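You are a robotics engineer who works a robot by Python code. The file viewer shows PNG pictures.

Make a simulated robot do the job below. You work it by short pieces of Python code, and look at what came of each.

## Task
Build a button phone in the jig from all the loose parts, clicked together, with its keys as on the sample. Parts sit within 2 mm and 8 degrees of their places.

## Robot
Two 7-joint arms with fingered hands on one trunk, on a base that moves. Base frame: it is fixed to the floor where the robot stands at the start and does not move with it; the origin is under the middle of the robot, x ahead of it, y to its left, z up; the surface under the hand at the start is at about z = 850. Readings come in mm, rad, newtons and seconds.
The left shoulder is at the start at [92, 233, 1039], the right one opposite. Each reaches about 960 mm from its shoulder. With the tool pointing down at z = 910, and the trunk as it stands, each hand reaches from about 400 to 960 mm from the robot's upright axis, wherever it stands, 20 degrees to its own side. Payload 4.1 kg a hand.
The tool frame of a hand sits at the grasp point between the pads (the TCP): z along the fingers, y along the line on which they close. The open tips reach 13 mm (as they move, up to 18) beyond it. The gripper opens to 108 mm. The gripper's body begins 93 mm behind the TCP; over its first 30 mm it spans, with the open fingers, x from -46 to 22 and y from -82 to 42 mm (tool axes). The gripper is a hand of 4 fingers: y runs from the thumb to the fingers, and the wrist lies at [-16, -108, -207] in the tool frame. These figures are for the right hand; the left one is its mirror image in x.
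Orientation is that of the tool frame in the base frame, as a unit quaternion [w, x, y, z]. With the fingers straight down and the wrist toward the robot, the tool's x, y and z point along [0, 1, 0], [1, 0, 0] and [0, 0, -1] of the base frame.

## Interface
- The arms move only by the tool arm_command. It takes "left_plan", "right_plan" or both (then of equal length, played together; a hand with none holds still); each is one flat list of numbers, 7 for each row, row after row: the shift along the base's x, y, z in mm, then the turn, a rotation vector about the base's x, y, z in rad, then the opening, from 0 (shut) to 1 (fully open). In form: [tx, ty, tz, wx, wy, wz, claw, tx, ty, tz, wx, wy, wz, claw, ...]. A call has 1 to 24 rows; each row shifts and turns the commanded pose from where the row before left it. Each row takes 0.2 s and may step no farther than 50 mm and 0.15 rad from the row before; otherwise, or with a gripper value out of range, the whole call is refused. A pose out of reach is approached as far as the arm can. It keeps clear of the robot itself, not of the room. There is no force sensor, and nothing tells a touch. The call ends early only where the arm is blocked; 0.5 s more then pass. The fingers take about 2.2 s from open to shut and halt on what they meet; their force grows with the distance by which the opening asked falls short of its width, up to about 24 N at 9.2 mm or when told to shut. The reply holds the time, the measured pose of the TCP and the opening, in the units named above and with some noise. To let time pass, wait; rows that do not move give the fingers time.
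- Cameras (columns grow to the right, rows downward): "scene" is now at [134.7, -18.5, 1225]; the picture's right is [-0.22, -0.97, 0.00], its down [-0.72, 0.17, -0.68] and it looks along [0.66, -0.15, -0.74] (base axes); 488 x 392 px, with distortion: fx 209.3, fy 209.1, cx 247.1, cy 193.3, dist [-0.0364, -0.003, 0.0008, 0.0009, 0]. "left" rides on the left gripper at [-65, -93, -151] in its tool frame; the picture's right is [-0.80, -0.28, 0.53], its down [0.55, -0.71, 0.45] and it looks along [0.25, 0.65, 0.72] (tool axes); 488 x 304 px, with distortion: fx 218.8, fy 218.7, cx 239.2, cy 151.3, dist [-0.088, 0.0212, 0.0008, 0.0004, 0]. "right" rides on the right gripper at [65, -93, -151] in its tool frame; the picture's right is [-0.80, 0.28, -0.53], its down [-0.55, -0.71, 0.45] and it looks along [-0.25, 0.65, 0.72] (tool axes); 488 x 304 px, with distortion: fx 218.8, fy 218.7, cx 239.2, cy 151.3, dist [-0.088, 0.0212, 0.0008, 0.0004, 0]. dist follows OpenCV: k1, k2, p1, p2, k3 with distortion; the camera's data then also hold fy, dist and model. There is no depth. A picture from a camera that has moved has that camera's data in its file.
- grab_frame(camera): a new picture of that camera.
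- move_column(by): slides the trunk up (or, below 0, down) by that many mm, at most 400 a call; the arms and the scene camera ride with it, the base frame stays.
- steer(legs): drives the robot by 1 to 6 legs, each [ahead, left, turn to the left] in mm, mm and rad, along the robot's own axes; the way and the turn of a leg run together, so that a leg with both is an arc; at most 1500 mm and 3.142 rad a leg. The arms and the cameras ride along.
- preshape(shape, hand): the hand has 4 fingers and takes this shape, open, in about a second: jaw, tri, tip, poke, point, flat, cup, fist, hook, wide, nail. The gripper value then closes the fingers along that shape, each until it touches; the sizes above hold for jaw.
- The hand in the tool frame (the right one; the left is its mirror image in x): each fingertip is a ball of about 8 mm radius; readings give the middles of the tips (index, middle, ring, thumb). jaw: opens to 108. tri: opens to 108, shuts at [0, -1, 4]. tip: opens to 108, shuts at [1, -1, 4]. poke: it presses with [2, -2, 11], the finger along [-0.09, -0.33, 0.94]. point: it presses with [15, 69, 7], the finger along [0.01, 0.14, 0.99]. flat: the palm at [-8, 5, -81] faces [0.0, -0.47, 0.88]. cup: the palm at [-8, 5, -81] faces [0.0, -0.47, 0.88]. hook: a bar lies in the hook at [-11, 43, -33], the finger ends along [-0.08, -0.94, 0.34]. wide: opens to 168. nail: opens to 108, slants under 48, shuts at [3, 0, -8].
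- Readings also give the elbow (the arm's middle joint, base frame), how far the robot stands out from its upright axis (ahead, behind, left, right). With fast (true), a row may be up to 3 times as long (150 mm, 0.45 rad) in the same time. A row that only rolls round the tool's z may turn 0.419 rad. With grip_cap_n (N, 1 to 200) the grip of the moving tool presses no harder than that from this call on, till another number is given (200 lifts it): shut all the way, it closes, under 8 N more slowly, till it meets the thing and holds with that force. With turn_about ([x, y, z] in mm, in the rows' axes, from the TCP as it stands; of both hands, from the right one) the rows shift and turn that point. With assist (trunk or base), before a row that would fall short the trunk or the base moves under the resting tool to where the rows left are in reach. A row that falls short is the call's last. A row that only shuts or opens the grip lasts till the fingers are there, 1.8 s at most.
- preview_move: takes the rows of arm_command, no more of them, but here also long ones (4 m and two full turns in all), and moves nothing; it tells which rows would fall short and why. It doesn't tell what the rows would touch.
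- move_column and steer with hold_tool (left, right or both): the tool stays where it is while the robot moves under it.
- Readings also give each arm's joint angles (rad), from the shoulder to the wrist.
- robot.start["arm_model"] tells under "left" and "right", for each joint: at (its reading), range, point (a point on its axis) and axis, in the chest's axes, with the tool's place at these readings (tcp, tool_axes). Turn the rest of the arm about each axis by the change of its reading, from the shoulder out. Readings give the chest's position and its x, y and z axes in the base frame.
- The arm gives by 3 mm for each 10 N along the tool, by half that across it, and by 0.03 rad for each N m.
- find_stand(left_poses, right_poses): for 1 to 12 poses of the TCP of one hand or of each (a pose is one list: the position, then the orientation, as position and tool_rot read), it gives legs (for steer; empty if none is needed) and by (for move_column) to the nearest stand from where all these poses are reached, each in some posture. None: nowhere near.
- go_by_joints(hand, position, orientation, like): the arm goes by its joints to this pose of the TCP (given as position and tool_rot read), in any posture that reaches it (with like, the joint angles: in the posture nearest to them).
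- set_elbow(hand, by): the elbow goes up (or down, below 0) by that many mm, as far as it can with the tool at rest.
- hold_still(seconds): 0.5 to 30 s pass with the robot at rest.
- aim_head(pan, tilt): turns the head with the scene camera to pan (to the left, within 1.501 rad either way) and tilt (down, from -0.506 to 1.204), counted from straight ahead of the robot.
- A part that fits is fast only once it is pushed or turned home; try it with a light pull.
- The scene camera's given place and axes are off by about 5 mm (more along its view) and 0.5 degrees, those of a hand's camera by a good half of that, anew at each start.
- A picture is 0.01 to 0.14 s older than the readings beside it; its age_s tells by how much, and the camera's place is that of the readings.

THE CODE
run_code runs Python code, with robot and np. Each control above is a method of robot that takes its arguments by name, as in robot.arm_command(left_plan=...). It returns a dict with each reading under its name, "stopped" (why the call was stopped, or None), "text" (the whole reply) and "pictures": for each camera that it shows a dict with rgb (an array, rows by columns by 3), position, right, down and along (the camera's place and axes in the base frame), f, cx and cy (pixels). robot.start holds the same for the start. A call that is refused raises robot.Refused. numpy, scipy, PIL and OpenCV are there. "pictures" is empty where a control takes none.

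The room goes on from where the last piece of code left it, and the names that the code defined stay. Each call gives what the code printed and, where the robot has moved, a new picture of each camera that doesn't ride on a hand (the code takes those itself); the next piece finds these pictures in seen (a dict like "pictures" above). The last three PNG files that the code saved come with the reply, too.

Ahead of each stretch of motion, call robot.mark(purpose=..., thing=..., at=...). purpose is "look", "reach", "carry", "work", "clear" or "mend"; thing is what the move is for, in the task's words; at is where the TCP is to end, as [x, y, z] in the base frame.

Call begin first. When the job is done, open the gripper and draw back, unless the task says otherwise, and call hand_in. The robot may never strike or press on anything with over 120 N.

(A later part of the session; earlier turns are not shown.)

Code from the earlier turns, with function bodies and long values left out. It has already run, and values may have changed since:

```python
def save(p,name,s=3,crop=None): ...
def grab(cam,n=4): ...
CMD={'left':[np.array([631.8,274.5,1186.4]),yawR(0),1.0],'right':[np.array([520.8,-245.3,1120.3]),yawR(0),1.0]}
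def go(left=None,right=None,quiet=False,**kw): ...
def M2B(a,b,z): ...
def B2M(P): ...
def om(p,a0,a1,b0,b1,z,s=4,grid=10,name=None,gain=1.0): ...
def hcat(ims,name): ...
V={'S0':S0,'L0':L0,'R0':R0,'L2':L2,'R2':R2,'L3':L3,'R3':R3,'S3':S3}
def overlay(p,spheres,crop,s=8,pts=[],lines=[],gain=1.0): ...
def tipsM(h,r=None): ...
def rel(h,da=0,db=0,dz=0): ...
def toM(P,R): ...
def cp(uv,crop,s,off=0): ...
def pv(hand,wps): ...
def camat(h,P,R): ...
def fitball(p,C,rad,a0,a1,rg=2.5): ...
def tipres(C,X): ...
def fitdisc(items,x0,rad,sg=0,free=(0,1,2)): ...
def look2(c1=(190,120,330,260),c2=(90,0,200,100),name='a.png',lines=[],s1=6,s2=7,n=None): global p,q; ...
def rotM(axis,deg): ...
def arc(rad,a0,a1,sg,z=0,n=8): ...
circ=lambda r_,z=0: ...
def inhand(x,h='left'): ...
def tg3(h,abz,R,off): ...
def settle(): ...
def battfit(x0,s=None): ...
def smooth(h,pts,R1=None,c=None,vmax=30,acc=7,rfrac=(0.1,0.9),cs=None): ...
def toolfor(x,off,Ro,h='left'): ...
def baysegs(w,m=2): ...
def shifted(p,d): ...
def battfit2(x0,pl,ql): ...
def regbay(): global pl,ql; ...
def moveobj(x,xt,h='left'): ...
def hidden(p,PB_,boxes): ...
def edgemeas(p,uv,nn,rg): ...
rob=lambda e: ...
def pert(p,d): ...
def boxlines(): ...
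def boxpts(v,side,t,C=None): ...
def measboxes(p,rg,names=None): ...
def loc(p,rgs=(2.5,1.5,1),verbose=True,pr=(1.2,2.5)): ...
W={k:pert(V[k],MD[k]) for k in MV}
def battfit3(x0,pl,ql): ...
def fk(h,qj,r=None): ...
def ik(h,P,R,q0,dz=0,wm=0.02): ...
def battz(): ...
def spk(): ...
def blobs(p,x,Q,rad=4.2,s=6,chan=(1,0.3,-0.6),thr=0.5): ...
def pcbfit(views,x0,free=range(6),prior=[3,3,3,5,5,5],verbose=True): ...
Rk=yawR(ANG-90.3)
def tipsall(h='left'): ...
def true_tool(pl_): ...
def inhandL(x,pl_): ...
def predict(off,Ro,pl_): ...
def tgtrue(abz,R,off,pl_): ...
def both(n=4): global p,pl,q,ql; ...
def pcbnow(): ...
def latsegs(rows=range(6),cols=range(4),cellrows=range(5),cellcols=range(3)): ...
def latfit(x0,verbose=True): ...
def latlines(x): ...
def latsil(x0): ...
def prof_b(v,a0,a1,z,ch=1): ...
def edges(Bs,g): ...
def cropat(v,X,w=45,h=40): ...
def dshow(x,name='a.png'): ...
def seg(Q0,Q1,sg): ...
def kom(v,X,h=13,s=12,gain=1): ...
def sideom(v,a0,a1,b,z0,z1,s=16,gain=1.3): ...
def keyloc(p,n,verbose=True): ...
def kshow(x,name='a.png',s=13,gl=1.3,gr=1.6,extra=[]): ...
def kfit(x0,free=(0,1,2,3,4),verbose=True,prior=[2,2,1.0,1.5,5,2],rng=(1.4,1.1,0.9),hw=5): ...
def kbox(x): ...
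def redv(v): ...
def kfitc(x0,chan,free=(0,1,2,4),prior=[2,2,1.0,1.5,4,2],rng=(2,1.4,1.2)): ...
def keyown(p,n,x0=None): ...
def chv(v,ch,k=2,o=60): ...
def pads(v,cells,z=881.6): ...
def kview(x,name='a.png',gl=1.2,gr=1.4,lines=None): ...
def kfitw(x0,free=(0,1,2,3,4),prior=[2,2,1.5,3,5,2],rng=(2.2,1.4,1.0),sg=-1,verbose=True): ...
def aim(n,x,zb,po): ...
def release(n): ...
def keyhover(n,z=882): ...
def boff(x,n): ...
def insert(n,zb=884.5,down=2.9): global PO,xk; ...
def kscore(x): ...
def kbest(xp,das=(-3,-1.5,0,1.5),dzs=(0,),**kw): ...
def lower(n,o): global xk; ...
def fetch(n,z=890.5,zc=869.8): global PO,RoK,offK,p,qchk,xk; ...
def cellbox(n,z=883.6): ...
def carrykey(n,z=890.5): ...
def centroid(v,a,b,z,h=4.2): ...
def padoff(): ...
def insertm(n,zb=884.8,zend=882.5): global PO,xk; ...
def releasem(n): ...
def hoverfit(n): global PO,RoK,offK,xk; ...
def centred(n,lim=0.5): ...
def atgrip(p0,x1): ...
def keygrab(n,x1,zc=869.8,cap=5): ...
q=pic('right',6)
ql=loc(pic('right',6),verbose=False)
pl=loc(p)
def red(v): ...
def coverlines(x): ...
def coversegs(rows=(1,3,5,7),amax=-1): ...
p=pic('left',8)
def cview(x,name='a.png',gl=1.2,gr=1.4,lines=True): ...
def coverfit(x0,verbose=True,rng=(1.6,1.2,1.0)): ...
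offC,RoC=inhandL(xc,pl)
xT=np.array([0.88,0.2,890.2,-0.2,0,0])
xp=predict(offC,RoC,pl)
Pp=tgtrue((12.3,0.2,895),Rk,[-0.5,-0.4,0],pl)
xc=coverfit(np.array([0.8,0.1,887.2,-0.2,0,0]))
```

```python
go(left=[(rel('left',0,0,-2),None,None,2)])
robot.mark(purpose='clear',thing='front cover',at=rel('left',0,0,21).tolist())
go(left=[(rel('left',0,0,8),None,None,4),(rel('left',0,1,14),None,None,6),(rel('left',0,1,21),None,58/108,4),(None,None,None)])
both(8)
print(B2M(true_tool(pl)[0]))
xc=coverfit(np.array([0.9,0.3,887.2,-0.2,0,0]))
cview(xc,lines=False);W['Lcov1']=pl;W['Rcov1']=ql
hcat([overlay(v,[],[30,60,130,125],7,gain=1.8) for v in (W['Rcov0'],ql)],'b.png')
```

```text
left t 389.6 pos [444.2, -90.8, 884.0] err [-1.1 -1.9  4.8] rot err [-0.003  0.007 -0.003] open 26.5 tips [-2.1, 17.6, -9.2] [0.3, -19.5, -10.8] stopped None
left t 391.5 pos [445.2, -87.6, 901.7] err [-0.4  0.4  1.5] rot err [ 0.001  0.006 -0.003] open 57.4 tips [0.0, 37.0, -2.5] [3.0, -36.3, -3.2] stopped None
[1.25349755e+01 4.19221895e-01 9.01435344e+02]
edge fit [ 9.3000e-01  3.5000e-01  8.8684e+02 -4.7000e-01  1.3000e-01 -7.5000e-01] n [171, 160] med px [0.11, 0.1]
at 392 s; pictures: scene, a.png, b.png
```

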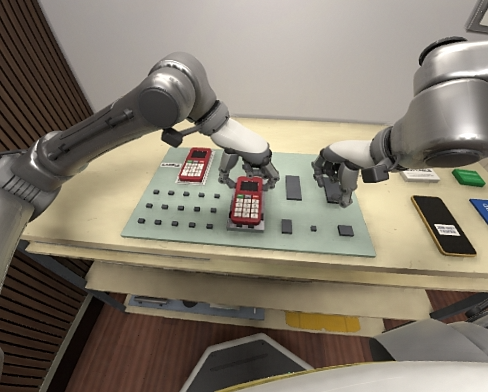

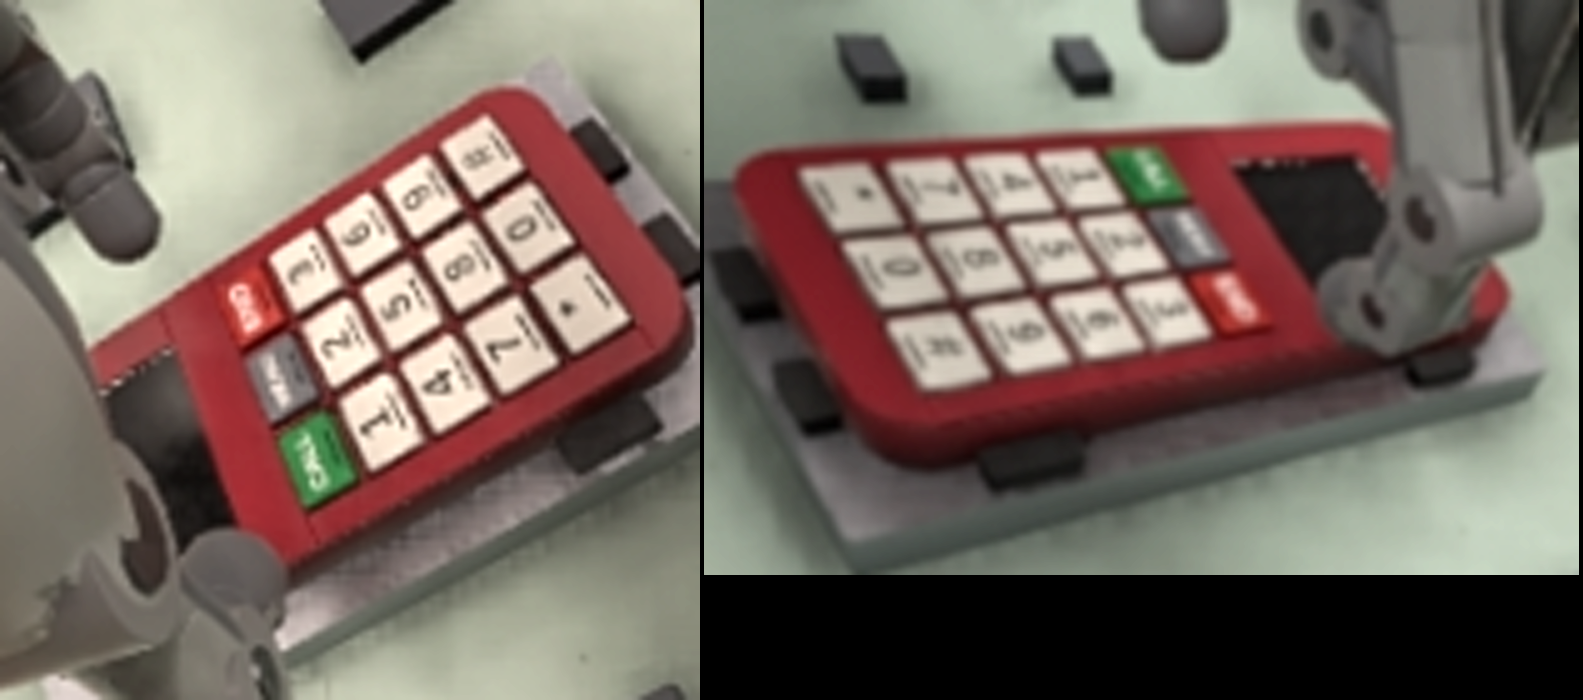

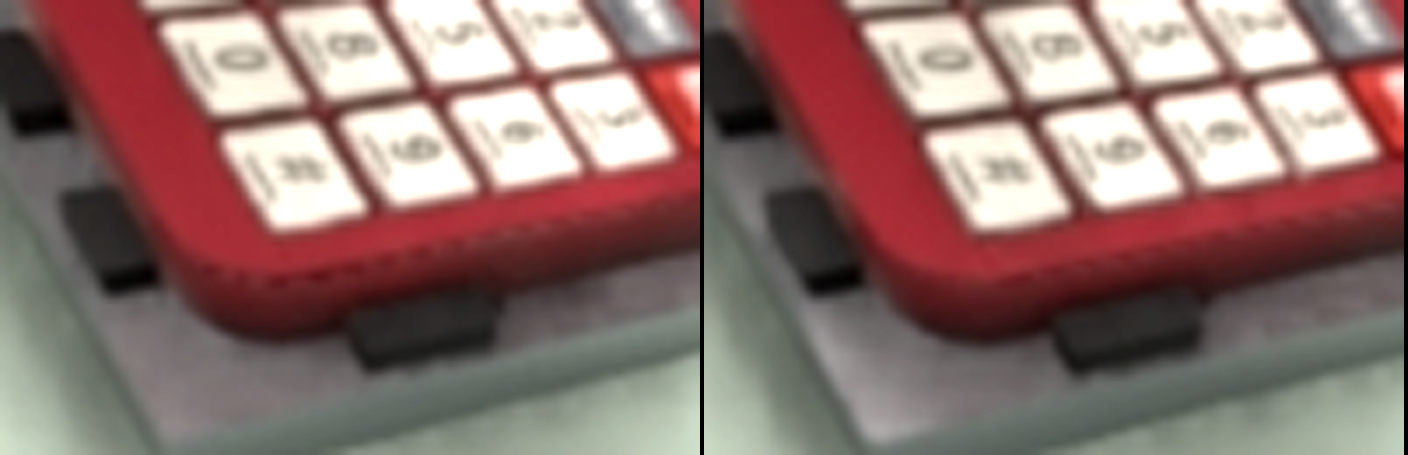

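```python
Pp=tgtrue((12.3,0.35,889.1),Rk,[1.0,-0.3,0],pl)
robot.mark(purpose='work',thing='front cover',at=M2B(11.5,0,889).tolist())
go(left=[(Pp+[0,0,4],None,None,8),(Pp,None,None,2)])
both(4);print(B2M(true_tool(pl)[0]))
r=go(left=[(None,None,0),(None,None,0),(None,None,0)],grip_cap_n=1.5)
both(6);A=(pl,ql);print(B2M(true_tool(pl)[0]))
xc0=coverfit(np.array([0.9,0.3,886.9,-0.2,0,0]))
if r['left_opening']>48:
    go(left=[(rel('left',0,0,3),None,None,1)])
    both(8);print(B2M(true_tool(pl)[0]))
    xc=coverfit(np.array([0.9,0.3,887.5,-0.2,0,0]),rng=(2.2,1.4,1.0))
cview(xc,lines=False)
hcat([overlay(v,[],[90,35,200,125],6,gain=1.6) for v in (A[1],ql)],'b.png')
```

```text
left t 392.8 pos [445.0, -88.7, 889.4] err [ 0.7 -0.7  1.6] rot err [ 0.001  0.006 -0.003] open 58.3 tips [0.0, 37.0, -2.5] [3.2, -37.5, -3.6] stopped None
[ 1.19725677e+01 -3.94347236e-01  8.88744699e+02]
left t 396.0 pos [445.0, -88.7, 889.5] err [ 0.7 -0.7  1.7] rot err [ 0.001  0.006 -0.003] open 0.0 tips [-3.1, 3.8, -6.3] [-2.2, -9.1, -8.1] stopped None
[ 1.19007767e+01 -4.02060133e-01  8.88830596e+02]
edge fit [ 9.3000e-01  4.7000e-01  8.8693e+02 -3.5000e-01  1.0000e-02 -7.5000e-01] n [176, 141] med px [0.1, 0.2]
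at 396 s; pictures: scene, a.png, b.png
```

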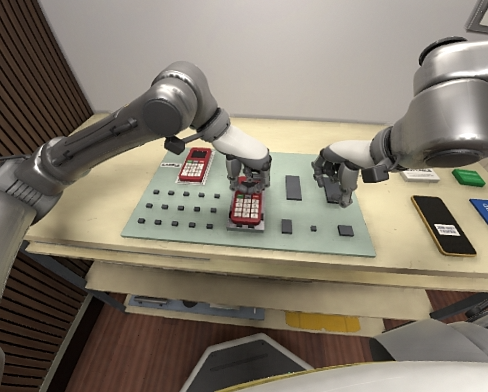

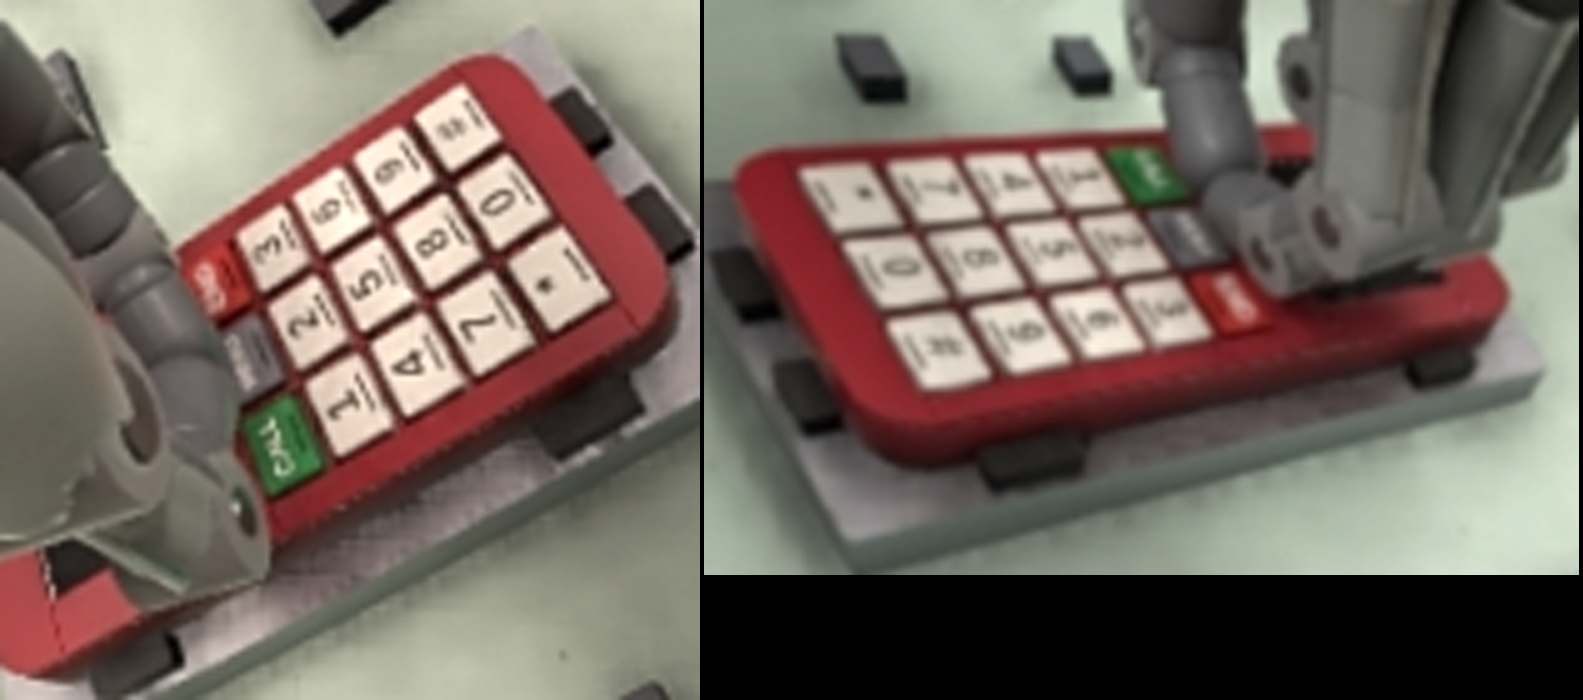

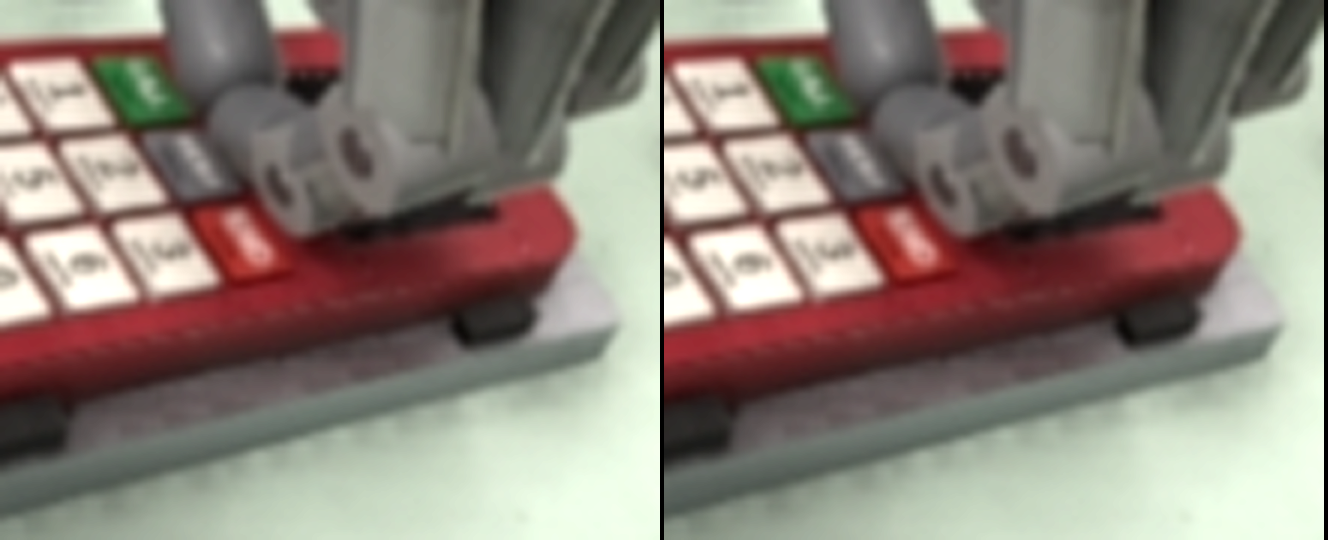

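```python
P0=CMD['left'][0];Pe=M2B(45,110,985)
robot.mark(purpose='clear',thing='phone',at=Pe.tolist())
go(left=smooth('left',[P0+[0,0,45],Pe],None,1.0,vmax=35,acc=8,cs=0.15),grip_cap_n=200)
robot.hold_still(seconds=0.5);settle()
both(8)
xc=coverfit(np.array([0.9,0.3,886.9,-0.2,0,0]))
save(p,'l.png',2)
ims=[om(ql,-72,72,-38,38,887.2,s=5,grid=0,gain=1.2),om(pl,-72,72,-38,38,887.2,s=5,grid=0,gain=1.1),om(V['R3'],52,196,111,187,878,s=5,grid=0,gain=1.1)]
hcat(ims,'a.png')
save(q,'r.png',2)
```

```text
left t 398.1 pos [507.7, 7.8, 986.5] err [-0.4  0.8  1.5] rot err [-0.001  0.006 -0.003] open 105.5 tips [0.5, 60.5, 2.4] [7.1, -60.8, 2.0] stopped None
edge fit [ 1.0900e+00  5.0000e-01  8.8707e+02 -5.6000e-01 -6.0000e-02 -9.2000e-01] n [96, 172] med px [0.11, 0.1]
at 399 s; pictures: scene, l.png, a.png, r.png
```

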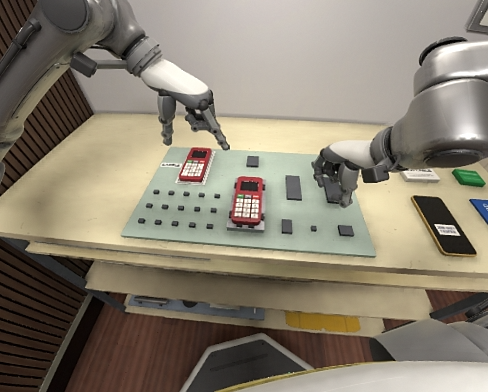

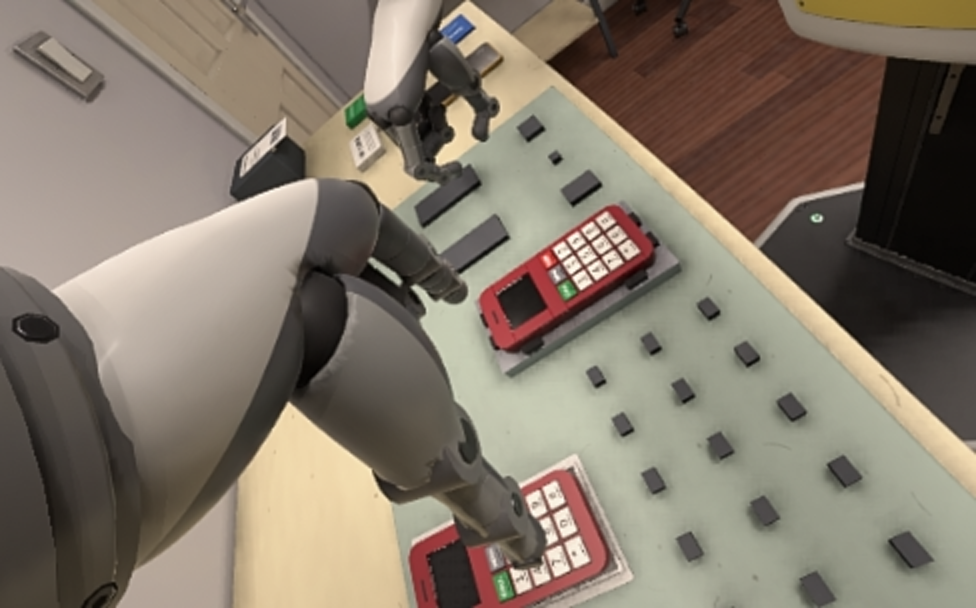

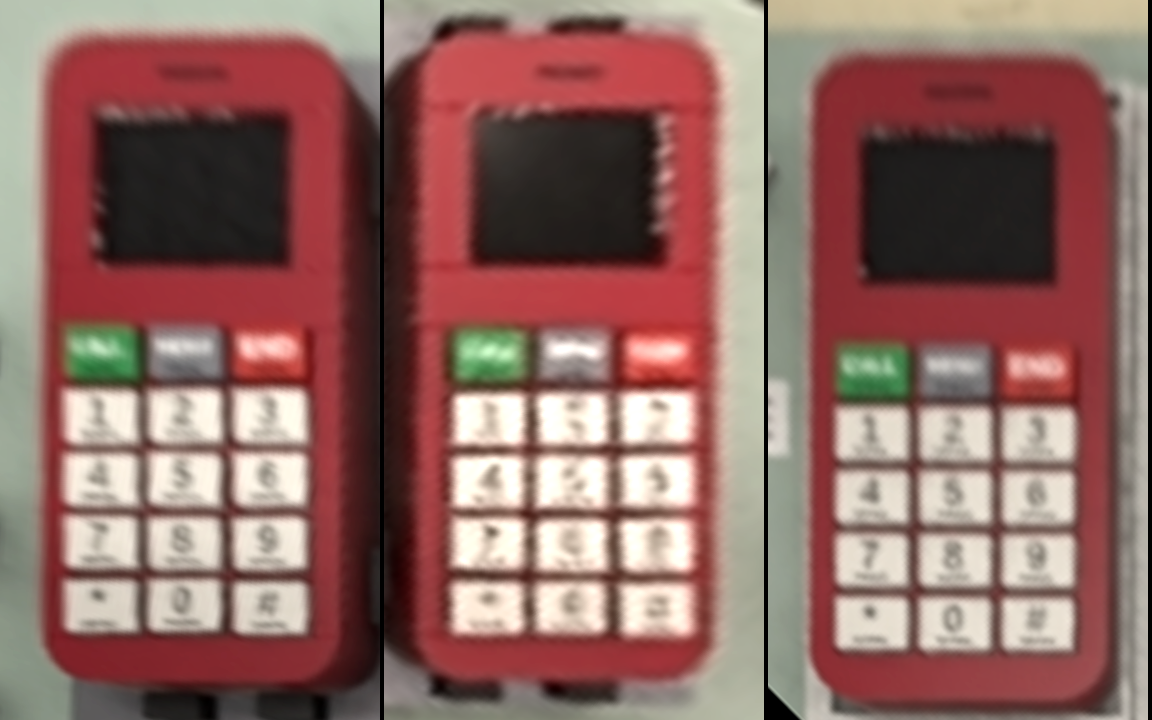

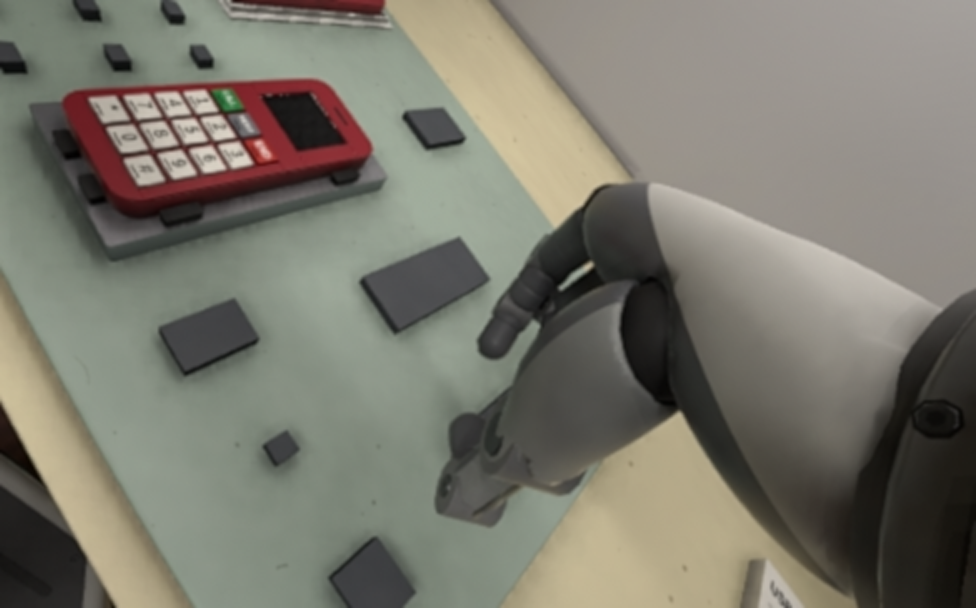

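```python
P0=CMD['right'][0];Pe=M2B(5,-215,985)
robot.mark(purpose='clear',thing='phone',at=Pe.tolist())
go(right=smooth('right',[P0+[0,0,35],Pe],None,1.0,vmax=30,acc=8,cs=0.15))
settle()
S=grab('scene',6);save(S,'s.png',3,crop=[100,90,488,290])
```

```text
right t 401.0 pos [372.6, -290.4, 984.9] err [ 0.3  0.5 -0.1] rot err [0.001 0.002 0.002] open 101.7 tips [0.1, 60.6, 3.6] [-8.6, -62.3, 1.9] stopped None
at 405 s; pictures: scene, s.png
```

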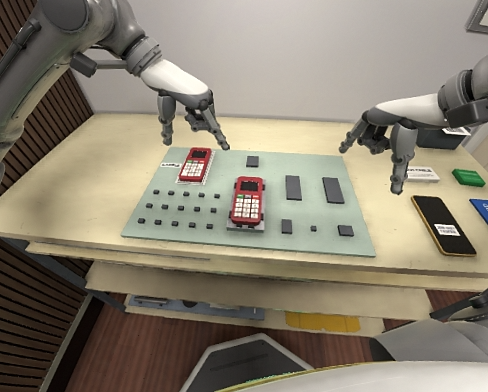

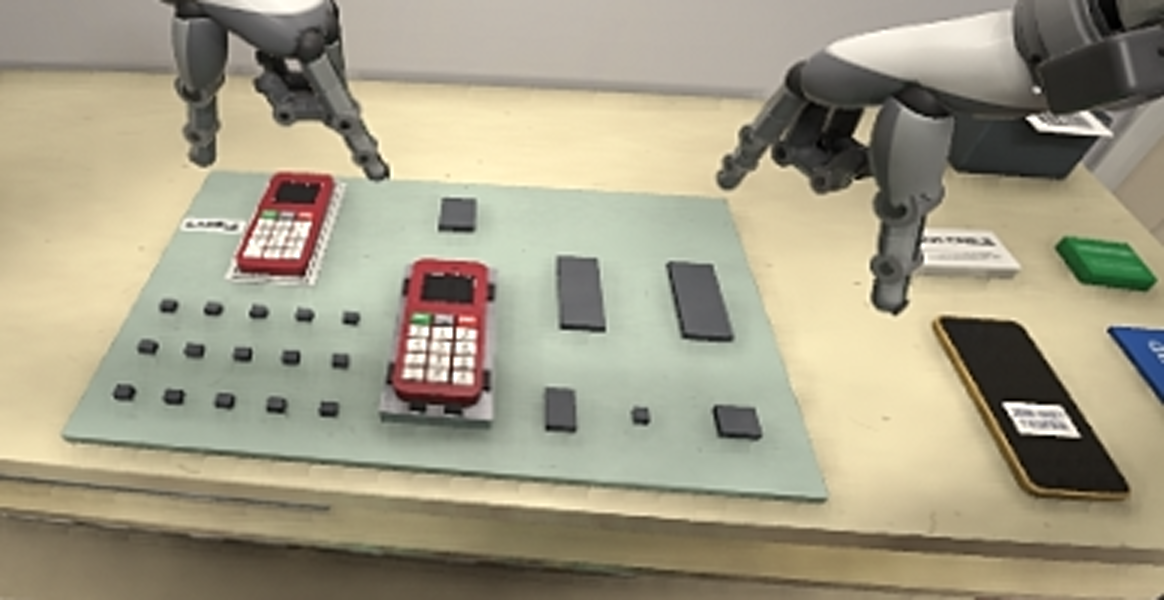

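Request:
hand_in()

```text
Handed in.
```

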